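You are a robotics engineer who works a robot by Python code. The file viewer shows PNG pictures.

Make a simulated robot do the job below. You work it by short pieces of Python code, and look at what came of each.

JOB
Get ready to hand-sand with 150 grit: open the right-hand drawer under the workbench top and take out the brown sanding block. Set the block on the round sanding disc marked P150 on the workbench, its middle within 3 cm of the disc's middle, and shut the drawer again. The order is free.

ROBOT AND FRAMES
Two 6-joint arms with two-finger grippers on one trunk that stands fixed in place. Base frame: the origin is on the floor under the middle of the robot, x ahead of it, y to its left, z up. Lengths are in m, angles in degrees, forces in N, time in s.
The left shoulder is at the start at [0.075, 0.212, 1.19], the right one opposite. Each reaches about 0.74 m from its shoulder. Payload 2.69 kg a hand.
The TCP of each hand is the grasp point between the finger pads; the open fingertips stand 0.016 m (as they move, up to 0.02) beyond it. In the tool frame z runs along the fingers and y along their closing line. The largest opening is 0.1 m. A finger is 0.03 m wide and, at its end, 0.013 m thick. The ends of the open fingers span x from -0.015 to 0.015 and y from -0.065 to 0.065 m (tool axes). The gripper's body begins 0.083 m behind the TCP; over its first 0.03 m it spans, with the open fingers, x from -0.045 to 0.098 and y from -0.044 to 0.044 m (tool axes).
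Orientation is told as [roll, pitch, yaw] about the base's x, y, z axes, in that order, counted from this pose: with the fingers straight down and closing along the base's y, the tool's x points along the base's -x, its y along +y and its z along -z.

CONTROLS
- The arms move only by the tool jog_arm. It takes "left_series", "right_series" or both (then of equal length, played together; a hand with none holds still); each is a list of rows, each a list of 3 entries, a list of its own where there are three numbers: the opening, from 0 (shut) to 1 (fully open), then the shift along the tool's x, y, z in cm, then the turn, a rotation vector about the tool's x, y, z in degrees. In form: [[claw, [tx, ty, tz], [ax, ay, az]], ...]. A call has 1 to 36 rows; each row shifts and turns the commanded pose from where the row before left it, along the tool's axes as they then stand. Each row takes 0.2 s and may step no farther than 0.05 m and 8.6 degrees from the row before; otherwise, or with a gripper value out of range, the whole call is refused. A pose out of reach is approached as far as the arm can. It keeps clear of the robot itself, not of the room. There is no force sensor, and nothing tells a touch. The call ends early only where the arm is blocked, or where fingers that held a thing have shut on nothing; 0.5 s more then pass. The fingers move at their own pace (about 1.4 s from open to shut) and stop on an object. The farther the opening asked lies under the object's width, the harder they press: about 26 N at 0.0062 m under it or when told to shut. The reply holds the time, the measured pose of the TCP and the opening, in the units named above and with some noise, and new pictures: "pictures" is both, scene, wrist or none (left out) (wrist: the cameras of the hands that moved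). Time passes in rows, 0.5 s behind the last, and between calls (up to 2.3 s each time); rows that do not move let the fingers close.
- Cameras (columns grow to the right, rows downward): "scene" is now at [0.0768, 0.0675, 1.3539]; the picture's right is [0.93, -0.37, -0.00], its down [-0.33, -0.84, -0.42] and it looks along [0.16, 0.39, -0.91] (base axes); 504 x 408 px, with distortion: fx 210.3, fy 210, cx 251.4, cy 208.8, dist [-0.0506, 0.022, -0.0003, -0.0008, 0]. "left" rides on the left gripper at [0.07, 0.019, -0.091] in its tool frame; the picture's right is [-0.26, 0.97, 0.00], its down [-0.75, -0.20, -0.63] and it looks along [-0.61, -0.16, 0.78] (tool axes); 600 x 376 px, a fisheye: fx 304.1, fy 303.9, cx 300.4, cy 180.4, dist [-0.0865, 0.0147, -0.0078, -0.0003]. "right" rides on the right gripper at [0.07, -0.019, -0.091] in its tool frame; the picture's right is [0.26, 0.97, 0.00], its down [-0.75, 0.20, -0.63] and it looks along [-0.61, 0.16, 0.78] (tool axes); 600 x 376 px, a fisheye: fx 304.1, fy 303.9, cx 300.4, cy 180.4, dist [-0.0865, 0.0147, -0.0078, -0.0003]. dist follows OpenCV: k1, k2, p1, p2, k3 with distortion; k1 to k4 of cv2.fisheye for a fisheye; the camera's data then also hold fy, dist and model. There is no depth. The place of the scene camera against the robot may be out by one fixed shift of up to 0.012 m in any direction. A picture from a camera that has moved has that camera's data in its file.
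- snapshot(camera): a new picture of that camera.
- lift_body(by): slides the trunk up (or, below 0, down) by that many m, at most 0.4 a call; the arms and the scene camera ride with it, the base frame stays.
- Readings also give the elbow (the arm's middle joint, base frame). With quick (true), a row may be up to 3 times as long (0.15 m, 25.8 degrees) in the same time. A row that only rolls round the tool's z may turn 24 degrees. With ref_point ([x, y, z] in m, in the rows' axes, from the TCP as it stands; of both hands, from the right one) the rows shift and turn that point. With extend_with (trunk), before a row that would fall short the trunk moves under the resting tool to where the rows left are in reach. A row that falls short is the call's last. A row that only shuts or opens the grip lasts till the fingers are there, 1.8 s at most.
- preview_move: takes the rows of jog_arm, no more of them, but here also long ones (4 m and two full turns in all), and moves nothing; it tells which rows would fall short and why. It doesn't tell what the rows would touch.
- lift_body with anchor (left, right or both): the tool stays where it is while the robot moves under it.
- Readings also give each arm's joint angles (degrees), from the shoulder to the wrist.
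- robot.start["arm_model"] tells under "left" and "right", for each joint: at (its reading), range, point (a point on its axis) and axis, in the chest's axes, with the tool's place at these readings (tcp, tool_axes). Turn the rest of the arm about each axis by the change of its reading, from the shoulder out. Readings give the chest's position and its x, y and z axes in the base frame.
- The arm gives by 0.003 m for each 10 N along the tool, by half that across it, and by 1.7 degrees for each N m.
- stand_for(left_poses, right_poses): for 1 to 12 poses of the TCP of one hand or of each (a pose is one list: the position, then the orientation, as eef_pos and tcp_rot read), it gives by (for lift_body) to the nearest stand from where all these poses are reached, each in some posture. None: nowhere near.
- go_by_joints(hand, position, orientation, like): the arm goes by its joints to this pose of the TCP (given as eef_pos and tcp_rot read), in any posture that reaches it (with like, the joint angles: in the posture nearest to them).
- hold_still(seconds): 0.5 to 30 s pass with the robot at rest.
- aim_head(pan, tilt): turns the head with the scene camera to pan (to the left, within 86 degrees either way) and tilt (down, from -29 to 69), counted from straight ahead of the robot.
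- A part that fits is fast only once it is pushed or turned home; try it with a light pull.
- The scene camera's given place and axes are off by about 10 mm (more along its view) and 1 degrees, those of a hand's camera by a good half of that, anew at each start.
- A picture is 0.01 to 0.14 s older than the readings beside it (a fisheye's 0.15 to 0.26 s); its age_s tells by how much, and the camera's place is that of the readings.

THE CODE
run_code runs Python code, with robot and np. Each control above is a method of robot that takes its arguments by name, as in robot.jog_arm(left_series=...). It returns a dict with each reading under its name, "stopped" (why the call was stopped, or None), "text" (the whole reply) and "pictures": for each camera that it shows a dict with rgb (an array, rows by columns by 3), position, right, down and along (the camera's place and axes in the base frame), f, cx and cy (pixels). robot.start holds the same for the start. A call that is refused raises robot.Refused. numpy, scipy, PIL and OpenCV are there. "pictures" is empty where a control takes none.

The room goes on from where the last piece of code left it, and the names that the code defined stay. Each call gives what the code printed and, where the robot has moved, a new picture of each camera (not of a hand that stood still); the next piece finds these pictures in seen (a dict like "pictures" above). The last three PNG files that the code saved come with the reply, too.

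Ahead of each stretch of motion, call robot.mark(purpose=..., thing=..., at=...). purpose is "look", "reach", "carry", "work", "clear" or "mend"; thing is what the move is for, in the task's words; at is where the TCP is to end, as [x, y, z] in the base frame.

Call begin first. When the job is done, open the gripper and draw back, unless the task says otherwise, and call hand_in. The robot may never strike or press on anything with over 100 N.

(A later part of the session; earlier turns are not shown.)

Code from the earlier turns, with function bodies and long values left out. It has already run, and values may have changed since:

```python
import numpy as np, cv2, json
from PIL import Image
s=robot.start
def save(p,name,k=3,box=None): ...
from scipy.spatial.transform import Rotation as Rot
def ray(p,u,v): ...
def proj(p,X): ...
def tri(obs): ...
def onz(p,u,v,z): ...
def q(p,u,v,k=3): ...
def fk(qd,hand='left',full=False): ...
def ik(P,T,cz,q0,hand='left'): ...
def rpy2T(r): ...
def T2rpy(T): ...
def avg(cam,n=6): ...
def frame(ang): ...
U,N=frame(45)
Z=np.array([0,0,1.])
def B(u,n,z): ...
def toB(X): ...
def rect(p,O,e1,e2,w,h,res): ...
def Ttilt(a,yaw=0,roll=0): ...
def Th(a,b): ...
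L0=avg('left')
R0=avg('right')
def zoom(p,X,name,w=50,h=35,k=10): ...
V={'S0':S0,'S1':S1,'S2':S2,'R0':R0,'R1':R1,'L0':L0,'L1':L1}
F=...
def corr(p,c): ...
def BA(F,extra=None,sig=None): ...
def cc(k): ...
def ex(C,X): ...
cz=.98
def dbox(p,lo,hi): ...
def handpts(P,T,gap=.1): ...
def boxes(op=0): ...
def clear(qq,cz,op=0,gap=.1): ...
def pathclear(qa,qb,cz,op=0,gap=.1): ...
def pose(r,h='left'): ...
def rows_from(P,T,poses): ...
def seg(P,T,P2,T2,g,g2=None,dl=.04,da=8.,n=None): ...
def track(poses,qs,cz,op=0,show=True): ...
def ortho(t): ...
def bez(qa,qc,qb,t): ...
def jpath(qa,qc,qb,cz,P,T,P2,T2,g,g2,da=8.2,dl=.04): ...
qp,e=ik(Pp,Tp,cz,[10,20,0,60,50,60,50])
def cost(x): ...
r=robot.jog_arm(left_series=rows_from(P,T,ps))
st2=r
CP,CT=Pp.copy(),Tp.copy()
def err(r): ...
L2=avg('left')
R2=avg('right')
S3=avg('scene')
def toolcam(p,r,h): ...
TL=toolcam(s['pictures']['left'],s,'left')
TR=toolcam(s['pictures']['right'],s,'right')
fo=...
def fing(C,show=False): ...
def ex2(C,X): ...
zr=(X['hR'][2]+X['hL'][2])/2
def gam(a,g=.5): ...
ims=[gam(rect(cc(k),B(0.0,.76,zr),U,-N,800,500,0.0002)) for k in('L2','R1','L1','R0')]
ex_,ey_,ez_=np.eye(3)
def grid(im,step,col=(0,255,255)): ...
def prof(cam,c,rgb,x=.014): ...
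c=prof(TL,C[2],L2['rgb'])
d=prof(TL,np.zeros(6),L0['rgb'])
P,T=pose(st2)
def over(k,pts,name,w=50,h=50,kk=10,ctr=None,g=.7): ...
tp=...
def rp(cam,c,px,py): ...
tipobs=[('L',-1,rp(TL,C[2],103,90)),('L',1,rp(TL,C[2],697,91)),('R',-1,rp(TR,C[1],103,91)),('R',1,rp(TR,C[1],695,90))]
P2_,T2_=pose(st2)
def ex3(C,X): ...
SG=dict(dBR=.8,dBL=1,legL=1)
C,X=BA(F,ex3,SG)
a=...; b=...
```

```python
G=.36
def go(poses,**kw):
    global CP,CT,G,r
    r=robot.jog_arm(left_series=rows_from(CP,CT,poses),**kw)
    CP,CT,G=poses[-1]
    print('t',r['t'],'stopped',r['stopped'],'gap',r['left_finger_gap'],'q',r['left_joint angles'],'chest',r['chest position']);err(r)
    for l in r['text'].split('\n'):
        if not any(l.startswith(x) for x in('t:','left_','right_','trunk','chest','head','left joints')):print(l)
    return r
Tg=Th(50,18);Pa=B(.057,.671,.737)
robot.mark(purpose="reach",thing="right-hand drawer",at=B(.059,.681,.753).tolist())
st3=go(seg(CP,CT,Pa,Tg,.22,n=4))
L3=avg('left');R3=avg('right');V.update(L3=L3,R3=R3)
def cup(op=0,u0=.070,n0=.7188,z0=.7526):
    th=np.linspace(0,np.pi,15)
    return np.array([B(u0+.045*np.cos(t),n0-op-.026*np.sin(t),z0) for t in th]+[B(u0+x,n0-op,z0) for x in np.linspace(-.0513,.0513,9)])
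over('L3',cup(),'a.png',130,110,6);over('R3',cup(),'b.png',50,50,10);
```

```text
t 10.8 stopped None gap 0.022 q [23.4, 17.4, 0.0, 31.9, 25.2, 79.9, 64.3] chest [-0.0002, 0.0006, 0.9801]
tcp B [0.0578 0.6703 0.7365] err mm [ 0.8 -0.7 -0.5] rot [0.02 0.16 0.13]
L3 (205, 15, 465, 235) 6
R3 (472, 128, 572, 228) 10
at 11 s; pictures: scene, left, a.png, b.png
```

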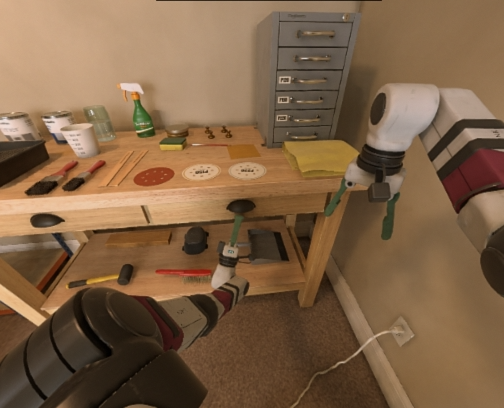

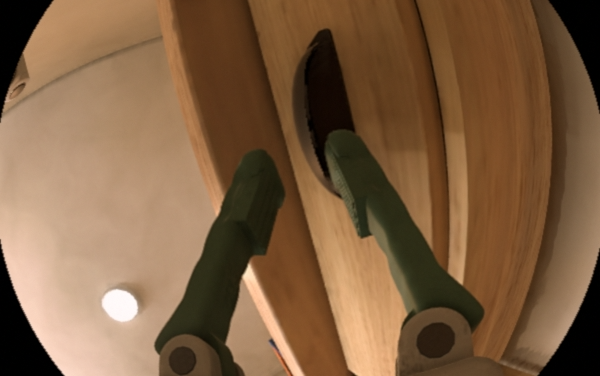

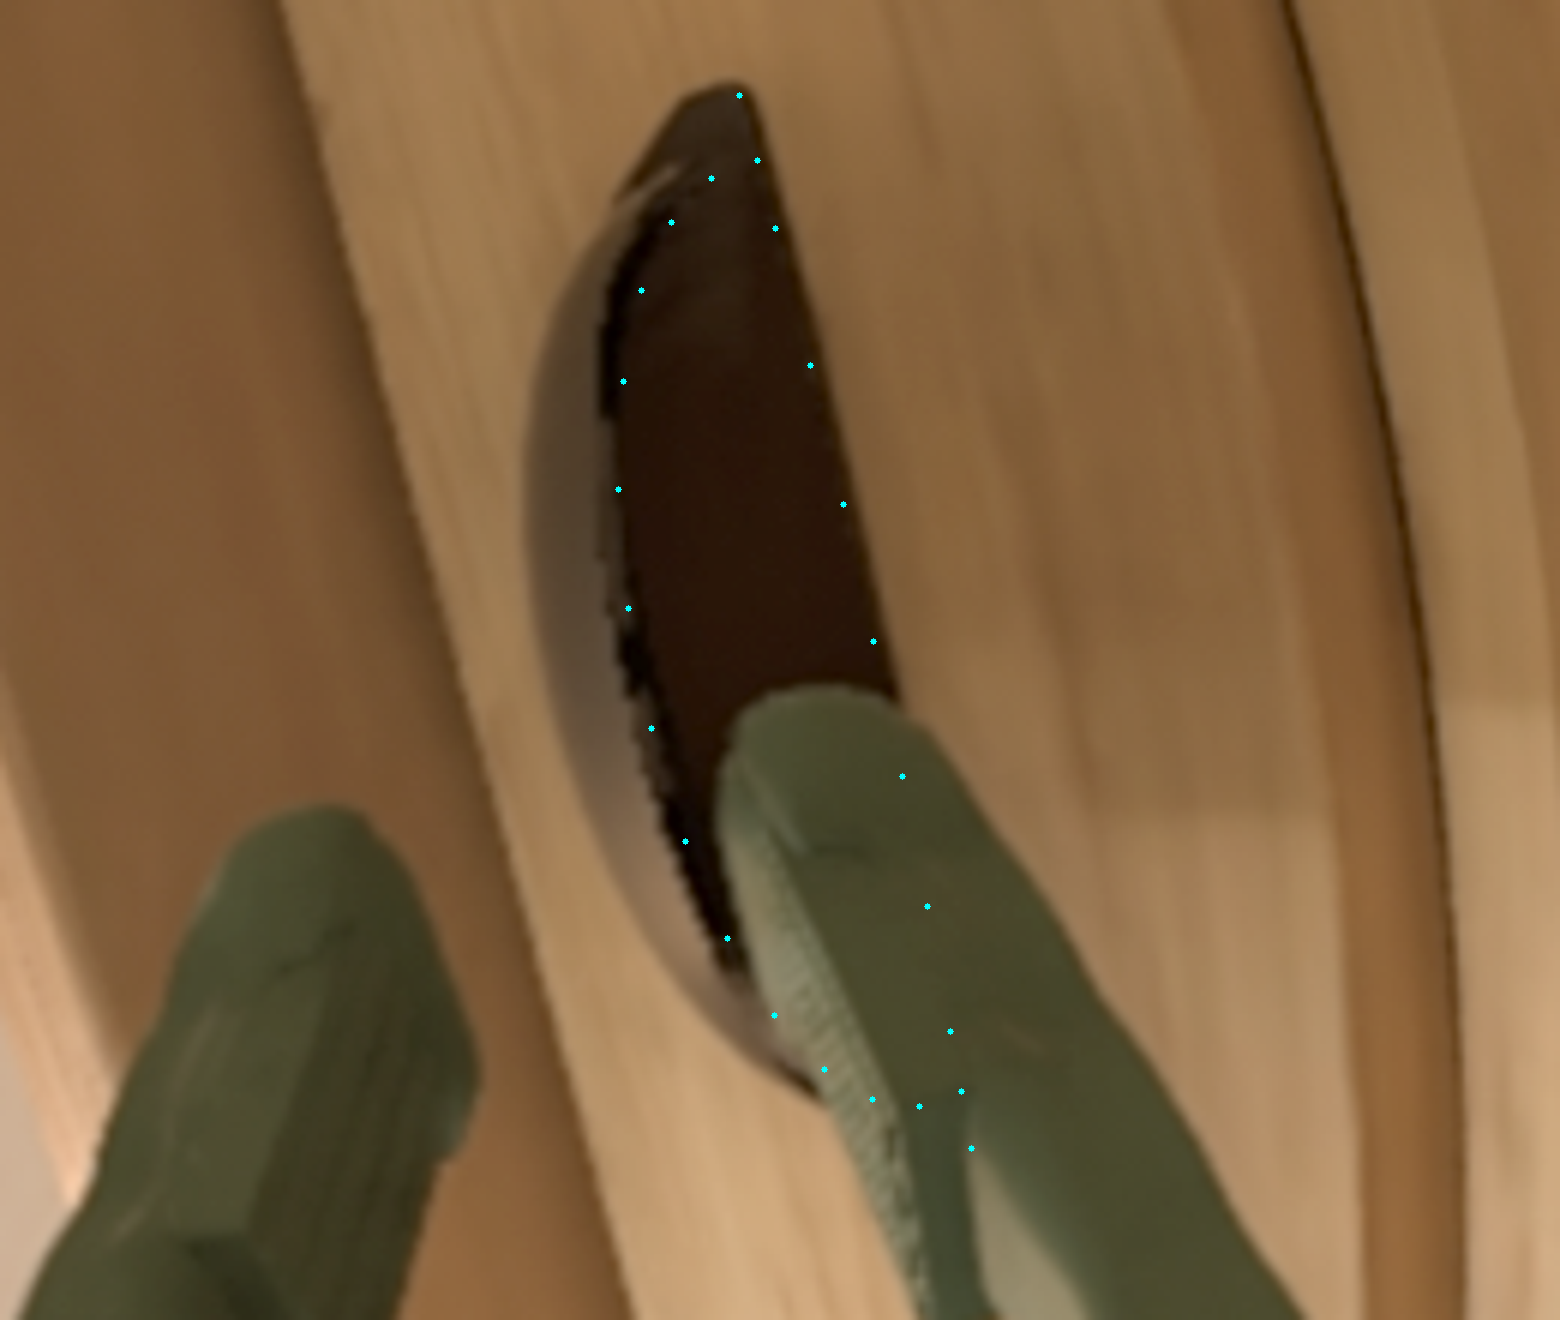

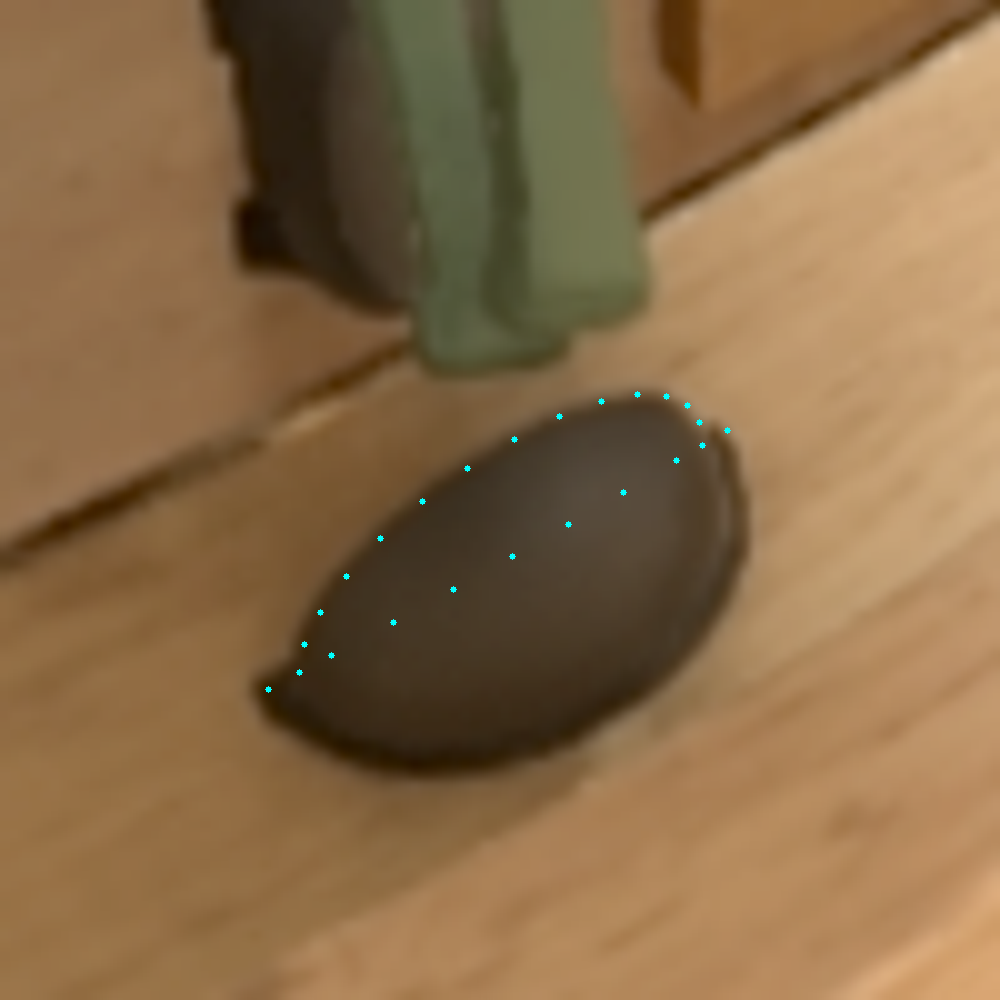

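```python
Pg=B(.060,.681,.7545)
robot.mark(purpose="reach",thing="right-hand drawer",at=Pg.tolist())
st4=go(seg(CP,CT,Pg,Tg,.22,n=3)+[(Pg,Tg,0.)])
L4=avg('left',3);R4=avg('right',3);V.update(L4=L4,R4=R4)
over('L4',cup(),'a.png',130,110,5);over('R4',cup(),'b.png',50,50,10);
```

```text
t 12.6 stopped None gap 0.0108 q [21.8, 18.6, 0.0, 39.8, 26.6, 73.4, 61.8] chest [0.0043, 0.0016, 0.9808]
tcp B [0.0614 0.684  0.7506] err mm [ 1.4  3.  -3.9] rot [-0.55  0.11  0.49]
L4 (203, 30, 463, 250) 5
R4 (472, 128, 572, 228) 10
at 13 s; pictures: scene, left, a.png, b.png
```

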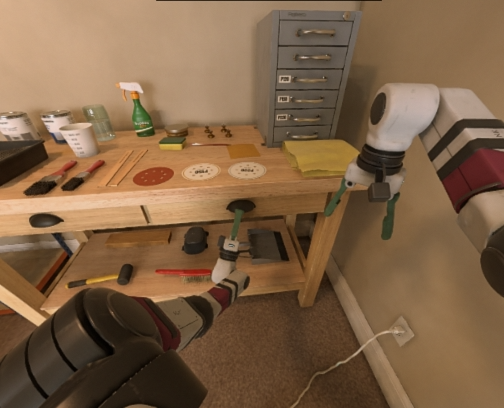

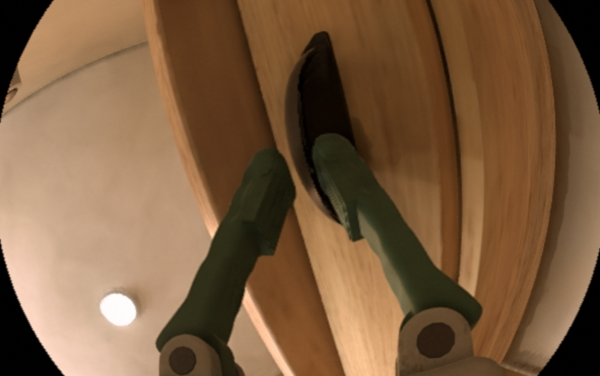

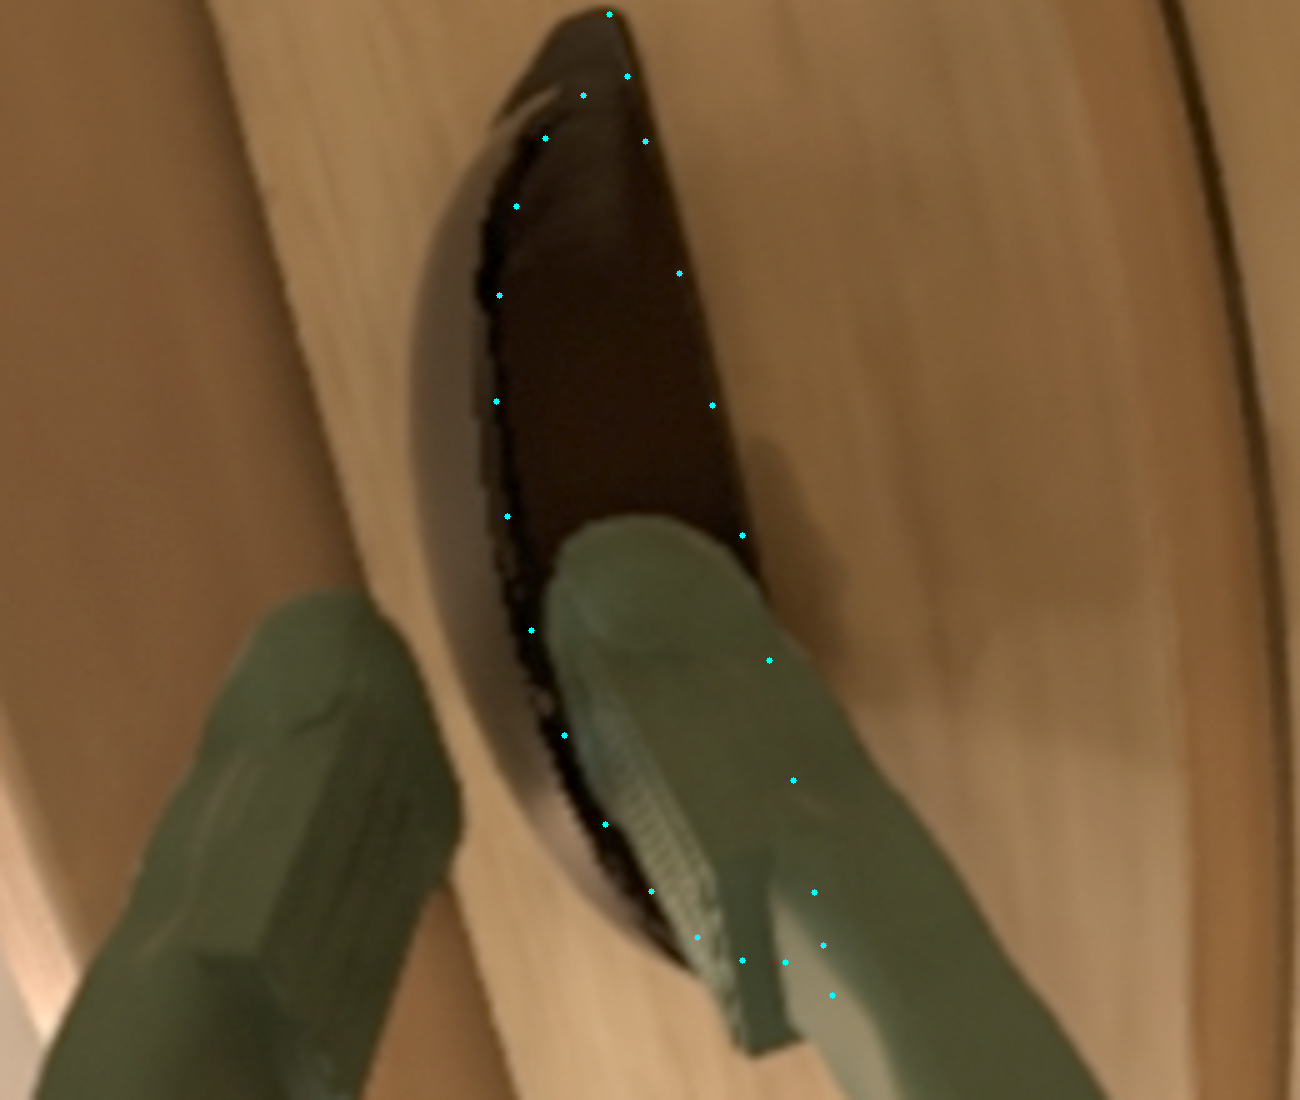

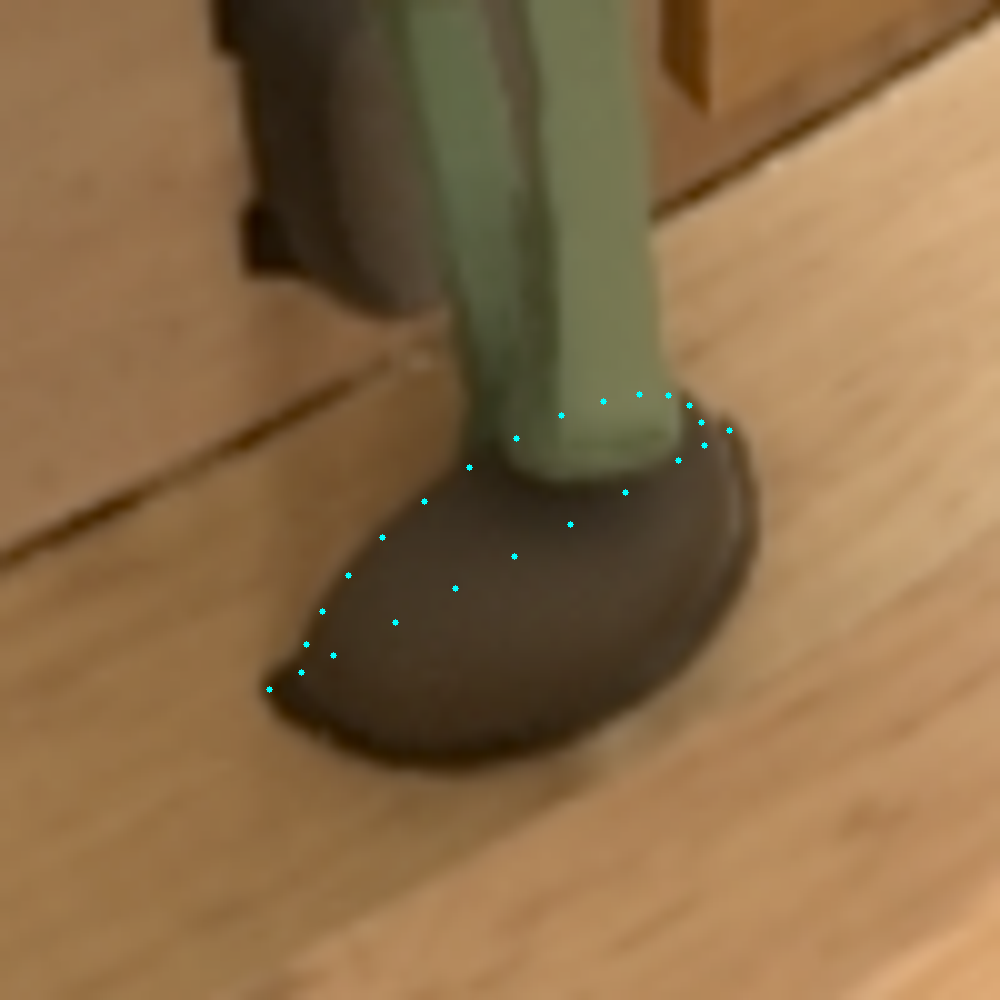

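```python
robot.mark(purpose="work",thing="right-hand drawer",at=B(.060,.46,.7545).tolist())
st5=go(seg(CP,CT,B(.060,.668,.7545),Tg,0.,n=3))
L5=avg('left',3);R5=avg('right',3);V.update(L5=L5,R5=R5)
over('L5',cup(),'a.png',130,110,5);over('R5',cup(),'b.png',50,50,10);
```

```text
t 13.7 stopped None gap 0.0108 q [18.3, 17.7, 0.0, 46.7, 26.7, 70.9, 59.2] chest [0.0039, 0.0016, 0.9808]
tcp B [0.0614 0.6719 0.7502] err mm [ 1.4  3.9 -4.3] rot [-0.42  0.14  0.9 ]
L5 (223, 22, 483, 242) 5
R5 (472, 129, 572, 229) 10
at 14 s; pictures: scene, left, a.png, b.png
```

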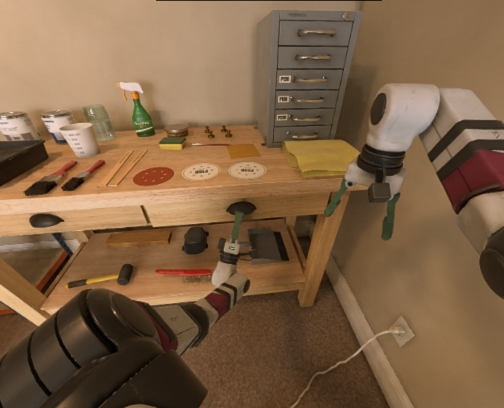

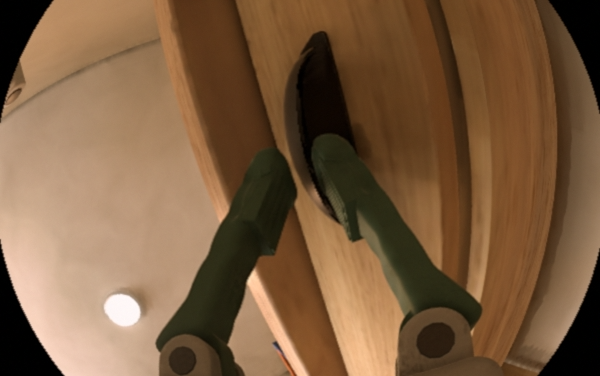

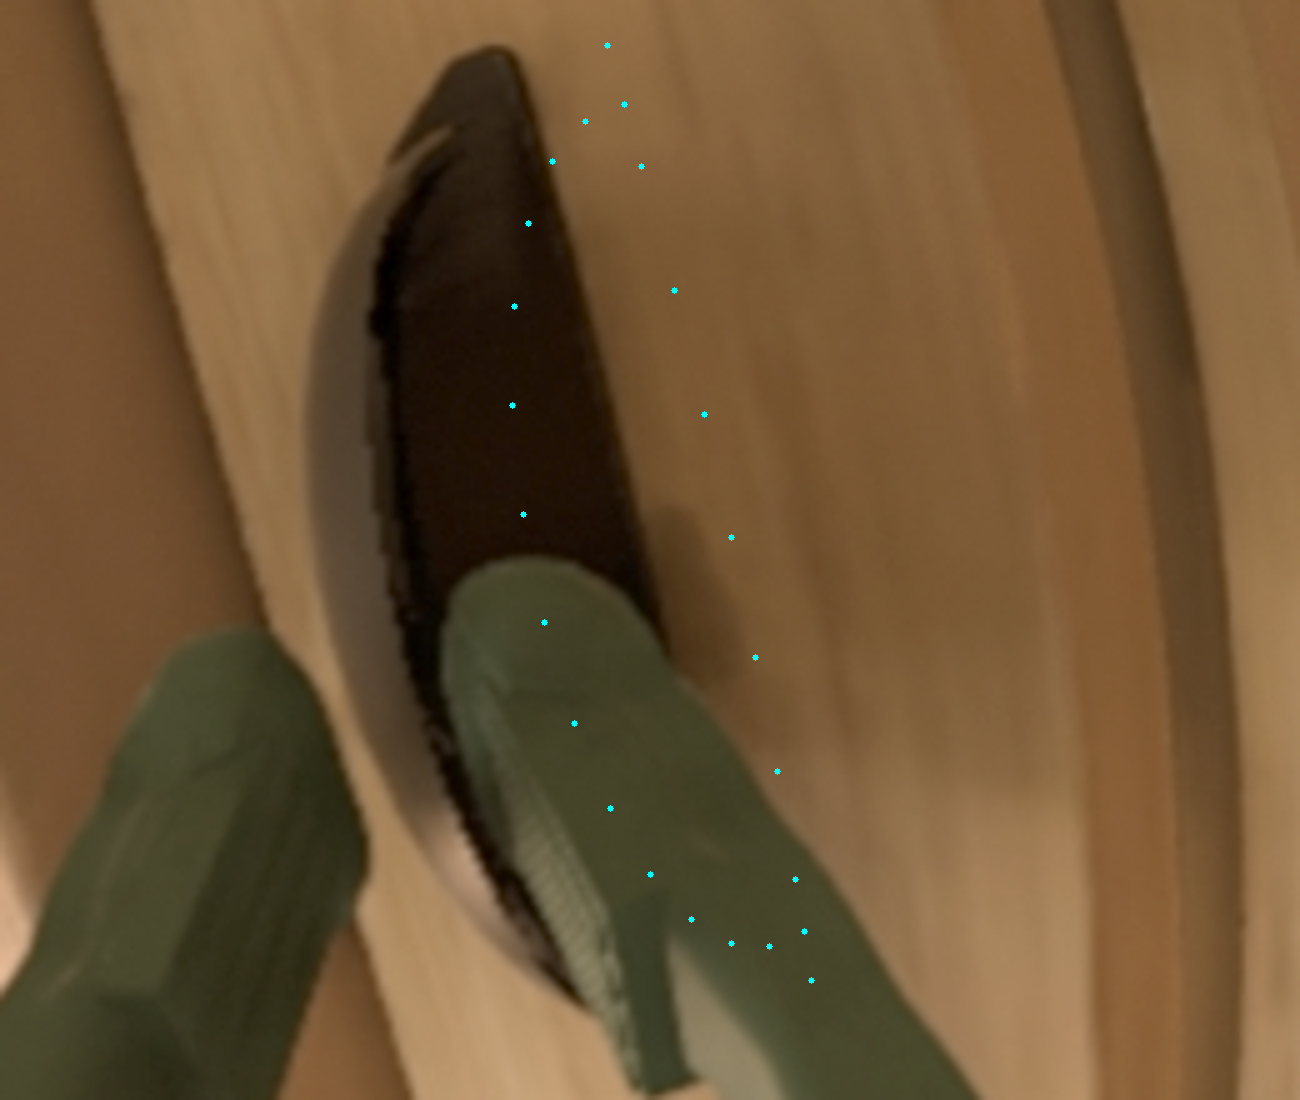

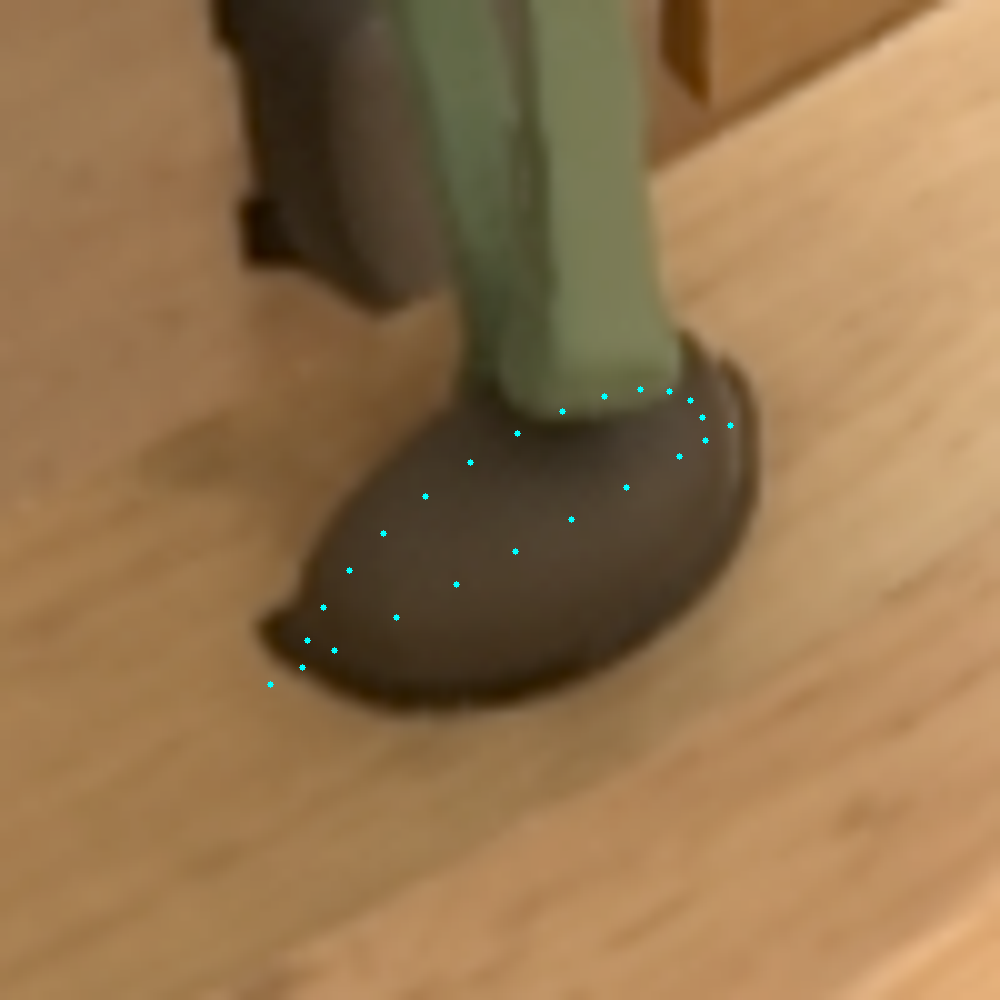

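```python
def ease(P,T,P2,T2,g,n,g2=None):
    rv=Rot.from_matrix(T.T@T2).as_rotvec();g2=g if g2 is None else g2
    w=np.minimum(1,np.minimum(np.arange(1,n+1),np.arange(n,0,-1))/2.5);ts=np.cumsum(w)/w.sum()
    return [(P+(P2-P)*t,T@Rot.from_rotvec(rv*t).as_matrix(),g+(g2-g)*t) for t in ts]
Pe=B(.0595,.47,.7545)
ps=ease(CP,CT,Pe,Tg,0.,14)
print(robot.preview_move(left_series=rows_from(CP,CT,ps))['text'])
robot.mark(purpose="work",thing="right-hand drawer",at=Pe.tolist())
st6=go(ps)
L6=avg('left',3);R6=avg('right');S6=avg('scene');V.update(L6=L6,R6=R6,S6=S6)
save(R6,'a.png',3);save(S6,'b.png',6,(110,150,380,300))
```

```text
every row is in reach
t 16.9 stopped None gap 0.0108 q [-14.3, -7.0, 0.0, 89.6, 4.2, 61.9, 53.6] chest [0.0026, 0.0008, 0.9797]
tcp B [0.0614 0.4702 0.7511] err mm [ 1.9  0.2 -3.4] rot [-0.32  0.07  0.84]
at 17 s; pictures: scene, left, a.png, b.png
```

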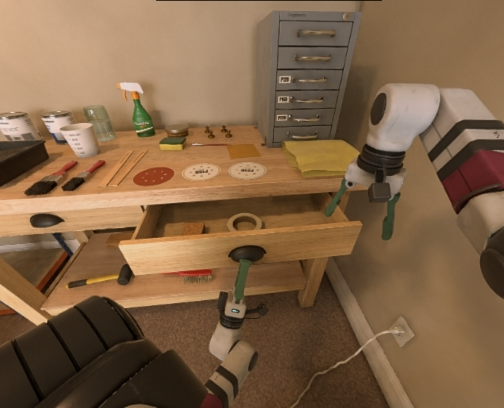

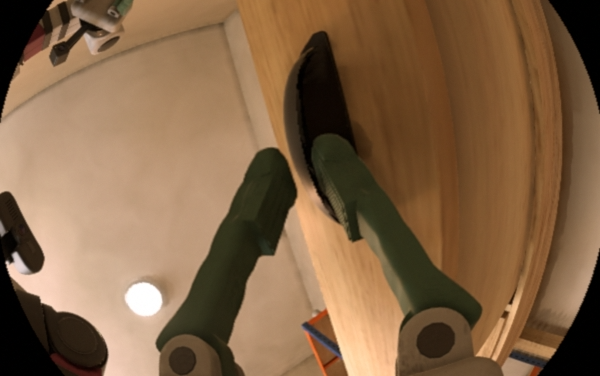

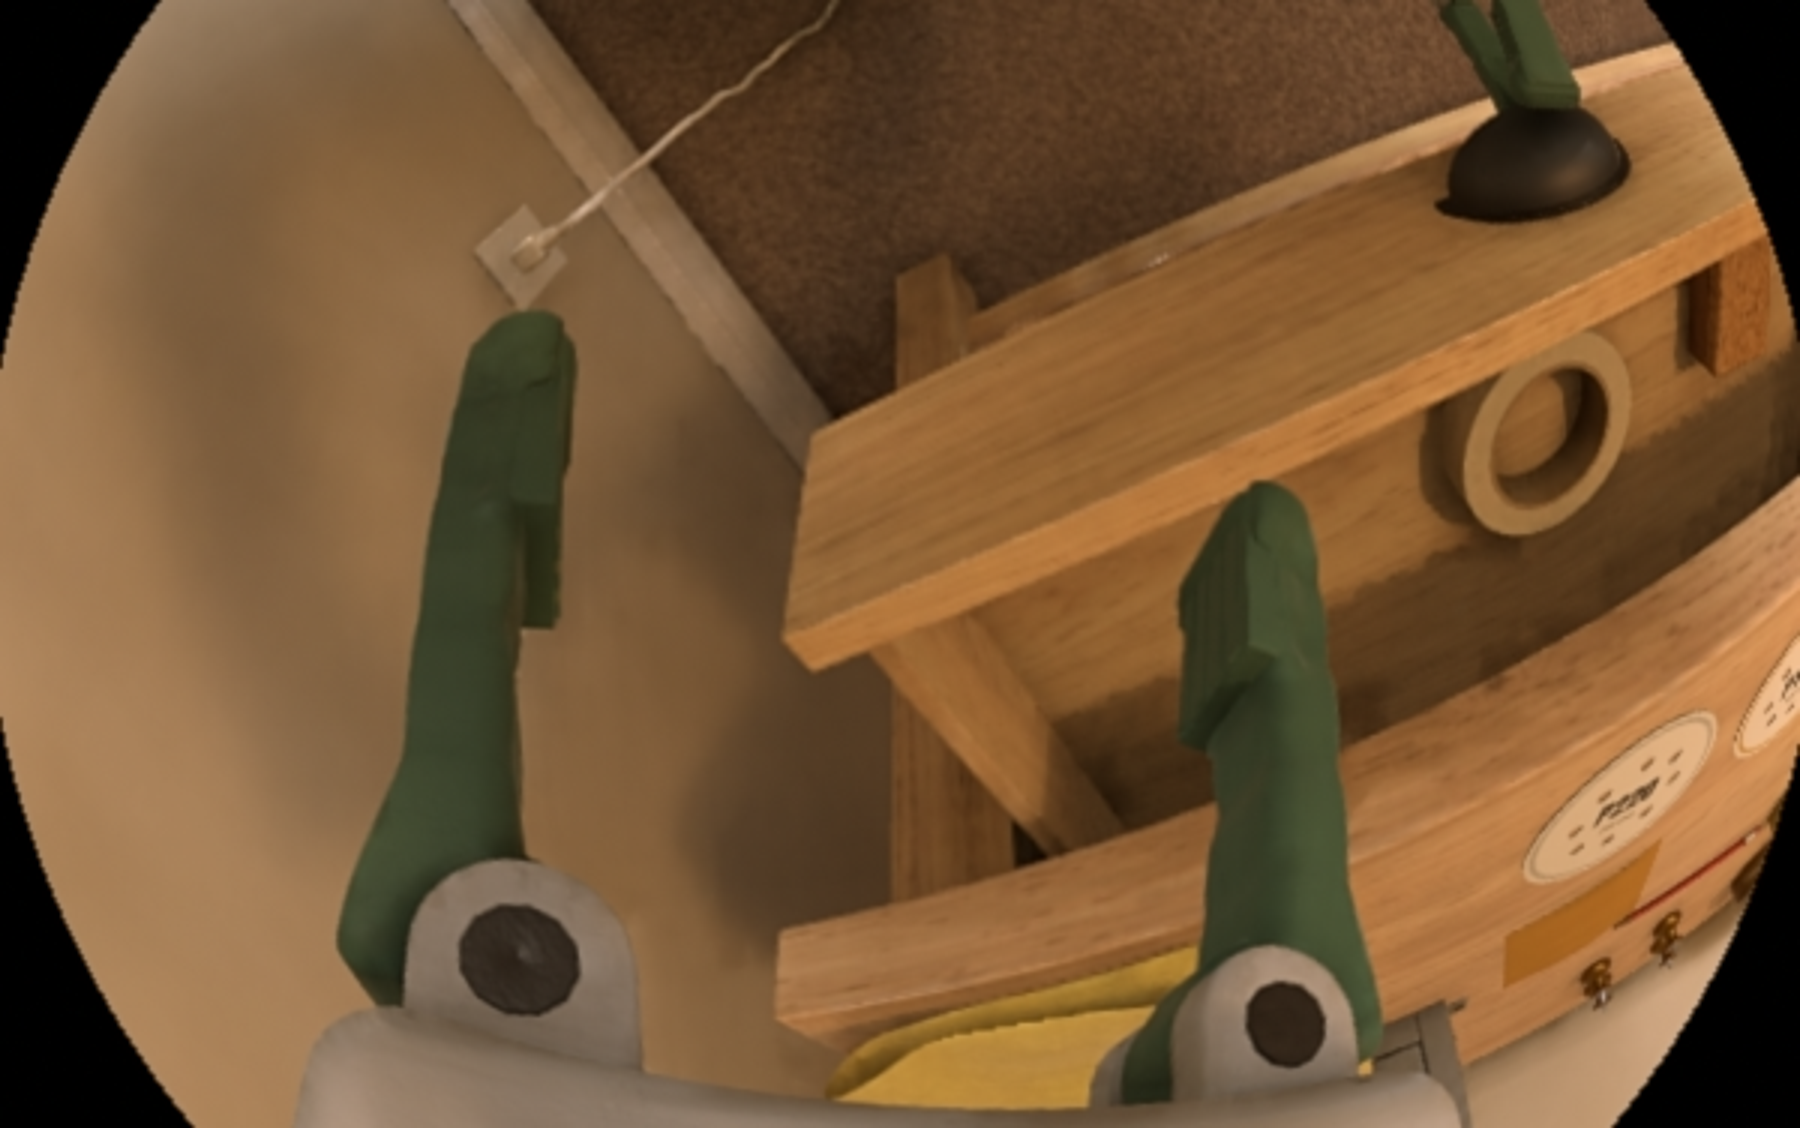

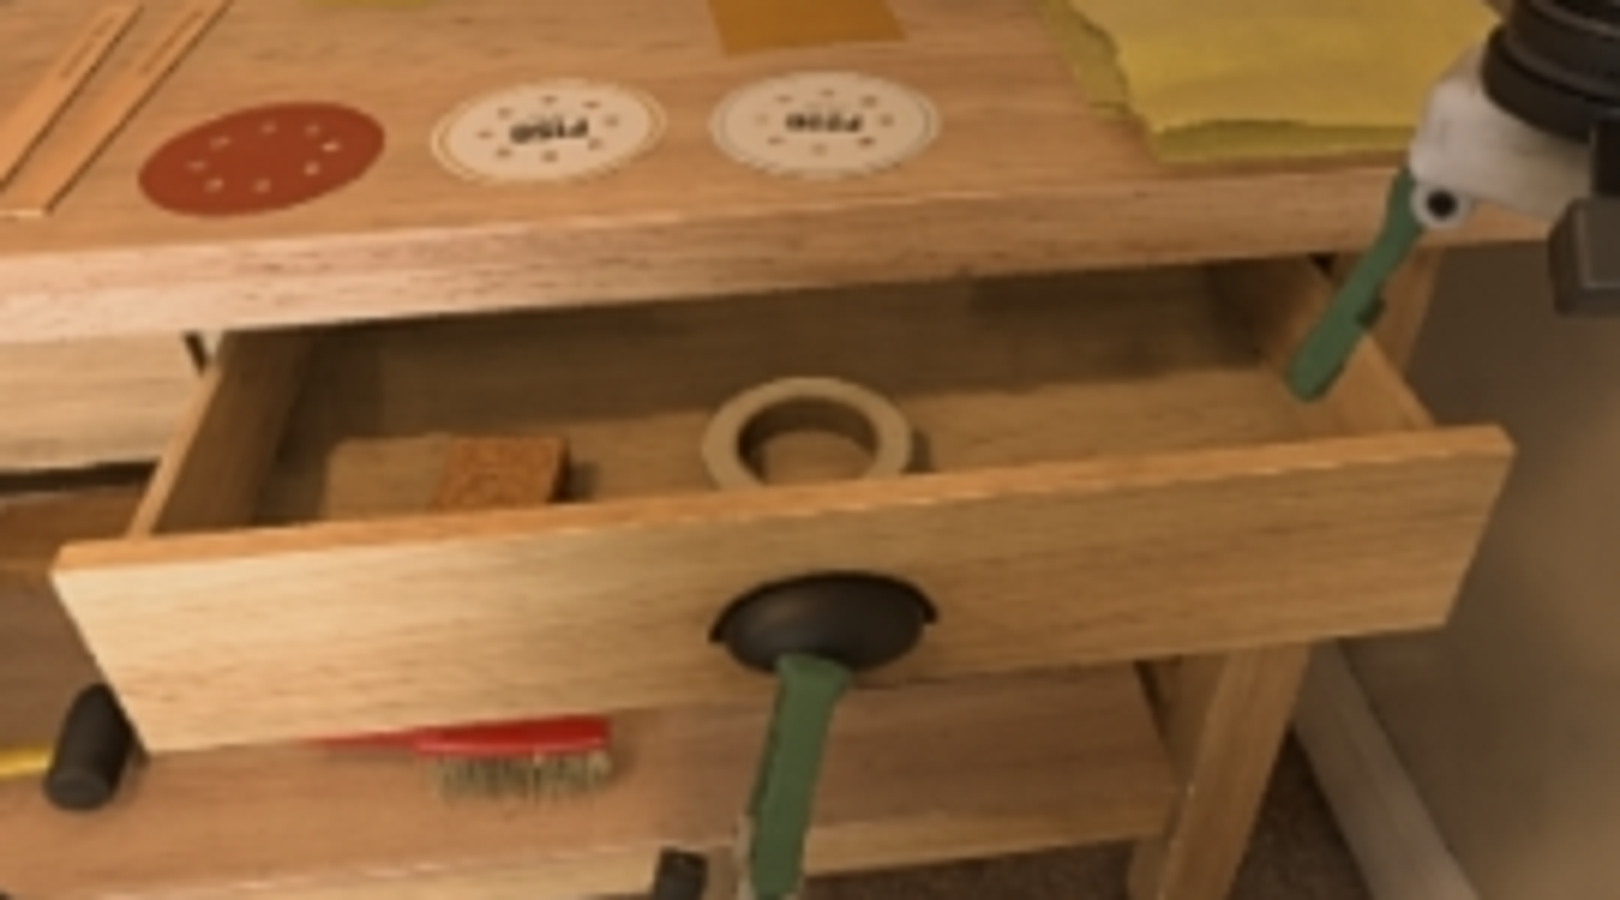

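```python
def qc_(k,u,v,kk,o): return (cc(k),o[0]+(u+.5)/kk-.5,o[1]+(v+.5)/kk-.5)
sS=lambda u,v: qc_('S6',u,v,6,(110,150))
a=tri([sS(566,436),q(cc('R6'),1719,377)]);print('block rear right top',toB(a[0]),a[1])
a=tri([sS(1514,447),q(cc('R6'),783,637)]);print('front top right',toB(a[0]),a[1])
a=tri([sS(1497,425),q(cc('R6'),813,671)]);print('front top right inner',toB(a[0]),a[1])
a=tri([sS(1446,622),q(cc('R6'),811,436)]);print('front bot right',toB(a[0]),a[1])
a=tri([sS(807,440),q(cc('R6'),1551,434)]);print('tape top',toB(a[0]),a[1])
for z in(.745,.755,.765):print(z,toB(onz(*sS(566,436),z)),toB(onz(*sS(452,437),z)),toB(onz(*sS(430,508),z)),toB(onz(*sS(551,500),z)))
print('front top left',toB(onz(*sS(52,572),.828)),'side',toB(onz(*sS(150,535),.81)),toB(onz(*sS(235,335),.81)))
ims=[grid(gam(rect(cc(k),B(-0.26,.75,.755),U,-N,800,500,0.0005),.7),100) for k in('S6','R6')]
Image.fromarray(np.hstack(ims)).save('a.png')
```

```text
block rear right top [-0.0524  0.6529  0.7569] [0.001, 0.001]
front top right [0.3844 0.5071 0.8272] [0.0017, 0.0017]
front top right inner [0.3893 0.529  0.8215] [0.0009, 0.0009]
front bot right [0.3838 0.5042 0.714 ] [0.0008, 0.0008]
tape top [0.0763 0.6424 0.7466] [0.0014, 0.0014]
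0.745 [-0.0547  0.6655  0.745 ] [-0.1172  0.6721  0.745 ] [-0.1212  0.6163  0.745 ] [-0.0593  0.6151  0.745 ]
0.755 [-0.0526  0.6536  0.755 ] [-0.1137  0.66    0.755 ] [-0.1176  0.6055  0.755 ] [-0.0571  0.6043  0.755 ]
0.765 [-0.0505  0.6418  0.765 ] [-0.1102  0.6479  0.765 ] [-0.114   0.5947  0.765 ] [-0.055   0.5935  0.765 ]
front top left [-0.2385  0.5062  0.828 ] side [-0.2174  0.5428  0.81  ] [-0.22    0.6909  0.81  ]
at 17 s; pictures: a.png
```

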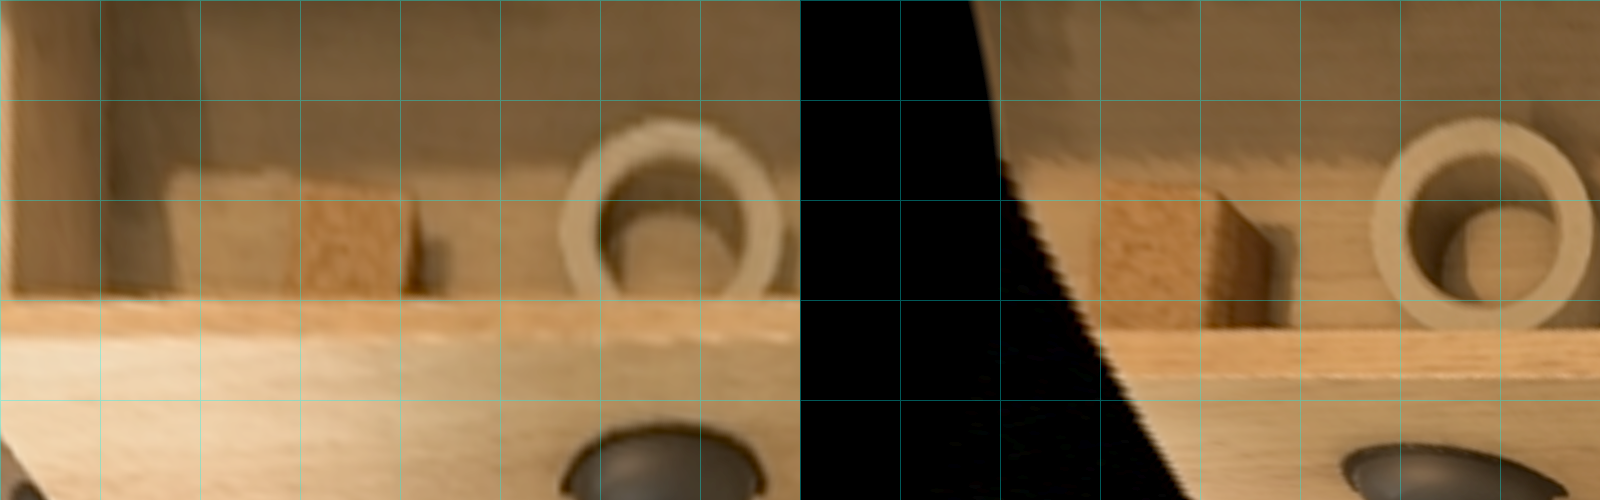

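```python
print('drawer rear',toB(onz(*q(cc('L2'),1490,520),.716)),toB(onz(*q(cc('L2'),1440,100),.716)),toB(onz(cc('L3'),551,170,.716)))
lip=B(.064,.482,.752);loc=CT.T@(lip-CP);print(loc)
for a,b in((50,18),(55,18),(56,22),(60,22),(60,18)):
    T2=Th(a,b);ds=[.02,.03,.04,.05,.06,.07]
    ps=[(lip-N*d-T2@loc,T2,0.) for d in ds]
    print(a,b,robot.preview_move(left_series=rows_from(CP,CT,ps))['text'][:130])
def Tb(tilt,yaw=0,side=0):
    t=np.radians(tilt);z=N*np.sin(t)-Z*np.cos(t);x=N*np.cos(t)+Z*np.sin(t)
    return Rot.from_euler('z',yaw,degrees=True).as_matrix()@np.stack([x,np.cross(z,x),z],1)
for czz in(.98,1.05,1.12,1.19):
  for tilt in(15,20):
    o=[]
    for P_ in(B(-.087,.565,.752),B(-.087,.565,.93),B(-.051,.767,.94),B(-.051,.767,.908)):
        c,e=ik(P_,Tb(tilt,-4),czz,[50,70,0,80,110,-90,-120]);o.append((c.round(0).astype(int).tolist(),round(e,1)))
    print(czz,tilt,o)
```

```text
drawer rear [-0.2531  1.3537  0.716 ] [0.1334 1.3392 0.716 ] [-0.2485  1.4807  0.716 ]
[0.0025 0.0108 0.0069]
50 18 left hand would fall short: row 2, 3, 4, 5, 6 (row 2: the arm would meet the robot's body; short by 0.01 m and 0.0 degrees; the la
55 18 left hand would fall short: row 4, 5, 6 (row 4: the arm would meet the robot's body; short by 0.009 m and 0.0 degrees; the last po
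56 22 left hand would fall short: row 5, 6 (row 5: the arm would meet the robot's body; short by 0.009 m and 0.0 degrees; the last pose 
60 22 left hand would fall short: row 6 (row 6: the arm would meet the robot's body; short by 0.005 m and 0.0 degrees; the last pose is 
60 18 left hand would fall short: row 6 (row 6: the arm would meet the robot's body; short by 0.013 m and 0.0 degrees; the last pose is 
0.98 15 [([-24, 105, 0, 131, 69, -61, -93], np.float64(4.1)), ([14, 115, 0, 120, 107, -90, -107], np.float64(26.9)), ([76, 57, 0, 36, 23, -110, -167], np.float64(0.0)), ([67, 57, 0, 46, 29, -110, -162], np.float64(0.0))]
0.98 20 [([-26, 101, 0, 135, 59, -64, -87], np.float64(6.2)), ([15, 114, 0, 124, 101, -91, -103], np.float64(34.1)), ([66, 59, 0, 55, 31, -112, -159], np.float64(0.0)), ([58, 60, 0, 61, 35, -111, -156], np.float64(0.0))]
1.05 15 [([-12, 65, 0, 127, 49, -90, -110], np.float64(0.0)), ([0, 113, 0, 126, 96, -79, -102], np.float64(29.3)), ([58, 57, 0, 53, 34, -108, -158], np.float64(0.0)), ([53, 57, 0, 56, 36, -105, -156], np.float64(0.0))]
1.05 20 [([-14, 62, 0, 129, 41, -90, -110], np.float64(0.0)), ([0, 110, 0, 131, 88, -81, -95], np.float64(35.3)), ([51, 59, 0, 65, 38, -107, -152], np.float64(0.0)), ([46, 58, 0, 67, 39, -104, -151], np.float64(0.0))]
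1.12 15 [([-10, 46, 0, 116, 33, -91, -124], np.float64(0.0)), ([-15, 107, 0, 131, 79, -68, -95], np.float64(17.3)), ([48, 55, 0, 57, 37, -101, -155], np.float64(0.0)), ([44, 53, 0, 57, 36, -97, -155], np.float64(0.0))]
1.12 20 [([-12, 43, 0, 118, 26, -88, -125], np.float64(0.0)), ([-16, 104, 0, 135, 68, -72, -89], np.float64(20.9)), ([41, 56, 0, 68, 39, -99, -150], np.float64(0.0)), ([38, 54, 0, 67, 37, -95, -150], np.float64(0.0))]
1.19 15 [([-8, 34, 0, 102, 23, -82, -134], np.float64(0.0)), ([-15, 81, 0, 131, 60, -81, -101], np.float64(0.0)), ([42, 51, 0, 54, 35, -92, -155], np.float64(0.0)), ([41, 48, 0, 50, 34, -87, -157], np.float64(0.0))]
1.19 20 [([-10, 32, 0, 104, 17, -78, -133], np.float64(0.0)), ([-18, 79, 0, 133, 51, -81, -99], np.float64(0.0)), ([35, 52, 0, 64, 35, -90, -150], np.float64(0.0)), ([34, 49, 0, 61, 34, -85, -152], np.float64(0.0))]
at 17 s; pictures: scene
```

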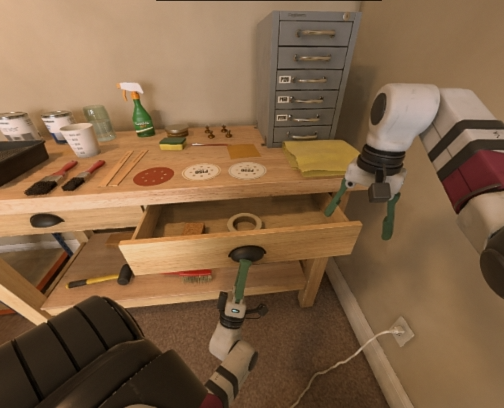

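```python
T2=Th(57,21);P2=lip-N*.04-T2@loc-Z*.001;print(toB(P2))
ps=ease(CP,CT,P2,T2,0.,6)
out=[(P2,T2,.2),(P2+B(-.004,-.004,-.012),T2,.2),(P2+B(-.02,-.01,-.022),T2,.2),(P2+B(-.05,-.017,-.02),T2,.2),(P2+B(-.085,-.022,-.005),T2,.2),(P2+B(-.12,-.025,.02),T2,.2)]
print(robot.preview_move(left_series=rows_from(CP,CT,ps+out))['text'])
track(ps+out,np.array(st6['left_joint angles']),.98,.255);
```

```text
[0.0592 0.4299 0.7522]
every row is in reach
[0.06  0.466 0.754] [-15.  -7.   0.  90.   3.  62.  55.] 0.0 {'top': 0.187, 'drawer': -0.024, 'drawerL': 0.349, 'pull': -0.005, 'right': 0.206}
[0.059 0.459 0.754] [-15.  -7.   0.  89.   2.  64.  55.] 0.0 {'top': 0.194, 'drawer': -0.016, 'drawerL': 0.353, 'pull': -0.01, 'right': 0.207}
[0.059 0.45  0.753] [-16.  -8.   0.  89.  -0.  66.  56.] 0.0 {'top': 0.202, 'drawer': -0.007, 'drawerL': 0.357, 'pull': -0.003, 'right': 0.207}
[0.059 0.441 0.753] [-17.  -8.   0.  88.  -2.  69.  56.] 0.0 {'top': 0.211, 'drawer': 0.002, 'drawerL': 0.362, 'pull': -0.008, 'right': 0.209}
[0.059 0.434 0.752] [-17.  -8.   0.  87.  -4.  70.  56.] 0.0 {'top': 0.218, 'drawer': 0.01, 'drawerL': 0.365, 'pull': -0.01, 'right': 0.21}
[0.059 0.43  0.752] [-17.  -8.   0.  87.  -4.  71.  56.] 0.0 {'top': 0.222, 'drawer': 0.013, 'drawerL': 0.367, 'pull': -0.012, 'right': 0.211}
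[0.059 0.43  0.752] [-17.  -8.   0.  87.  -4.  71.  56.] 0.0 {'top': 0.215, 'drawer': 0.005, 'drawerL': 0.367, 'pull': -0.005, 'right': 0.209}
[0.055 0.426 0.74 ] [-17.  -8.   0.  84.  -4.  75.  56.] 0.0 {'top': 0.223, 'drawer': 0.009, 'drawerL': 0.369, 'pull': -0.001, 'right': 0.22}
[0.039 0.42  0.73 ] [-19.  -7.   0.  82.  -3.  78.  57.] 0.0 {'top': 0.233, 'drawer': 0.015, 'drawerL': 0.366, 'pull': 0.009, 'right': 0.24}
[0.009 0.413 0.732] [-23.  -5.   0.  85.  -1.  79.  58.] 0.0 {'top': 0.238, 'drawer': 0.022, 'drawerL': 0.355, 'pull': 0.016, 'right': 0.263}
[-0.026  0.408  0.747] [-29.  -2.   0.  91.   1.  77.  60.] 0.0 {'top': 0.238, 'drawer': 0.027, 'drawerL': 0.343, 'pull': 0.035, 'right': 0.284}
[-0.061  0.405  0.772] [-35.   2.   0. 100.   5.  74.  62.] 0.0 {'top': 0.234, 'drawer': 0.03, 'drawerL': 0.331, 'pull': 0.07, 'right': 0.305}
at 17 s; pictures: scene
```

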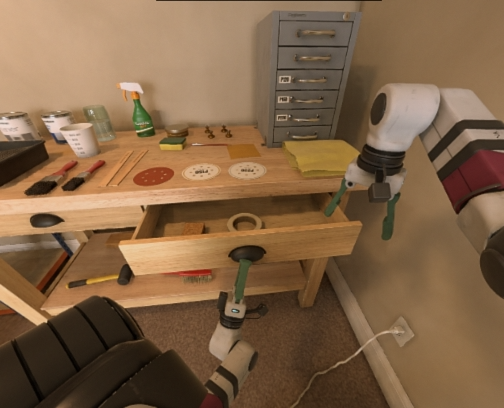

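```python
robot.mark(purpose="work",thing="right-hand drawer",at=P2.tolist())
st7=go(ps)
L7=avg('left',2);R7=avg('right');S7=avg('scene');V.update(L7=L7,R7=R7,S7=S7)
over('L7',cup(.255),'a.png',130,110,4)
ims=[grid(gam(rect(cc(k),B(-0.26,.70,.756),U,-N,800,500,0.0005),.7),100) for k in('S7','R7')]
Image.fromarray(np.hstack(ims)).save('b.png')
```

```text
t 18.4 stopped None gap 0.0097 q [-16.8, -8.3, 0.0, 86.1, -4.0, 71.6, 55.2] chest [0.0025, 0.0004, 0.9797]
tcp B [0.0612 0.4318 0.7485] err mm [ 2.   1.9 -3.7] rot [-0.26 -0.24  0.54]
L7 (207, 32, 467, 252) 4
at 18 s; pictures: scene, left, a.png, b.png
```

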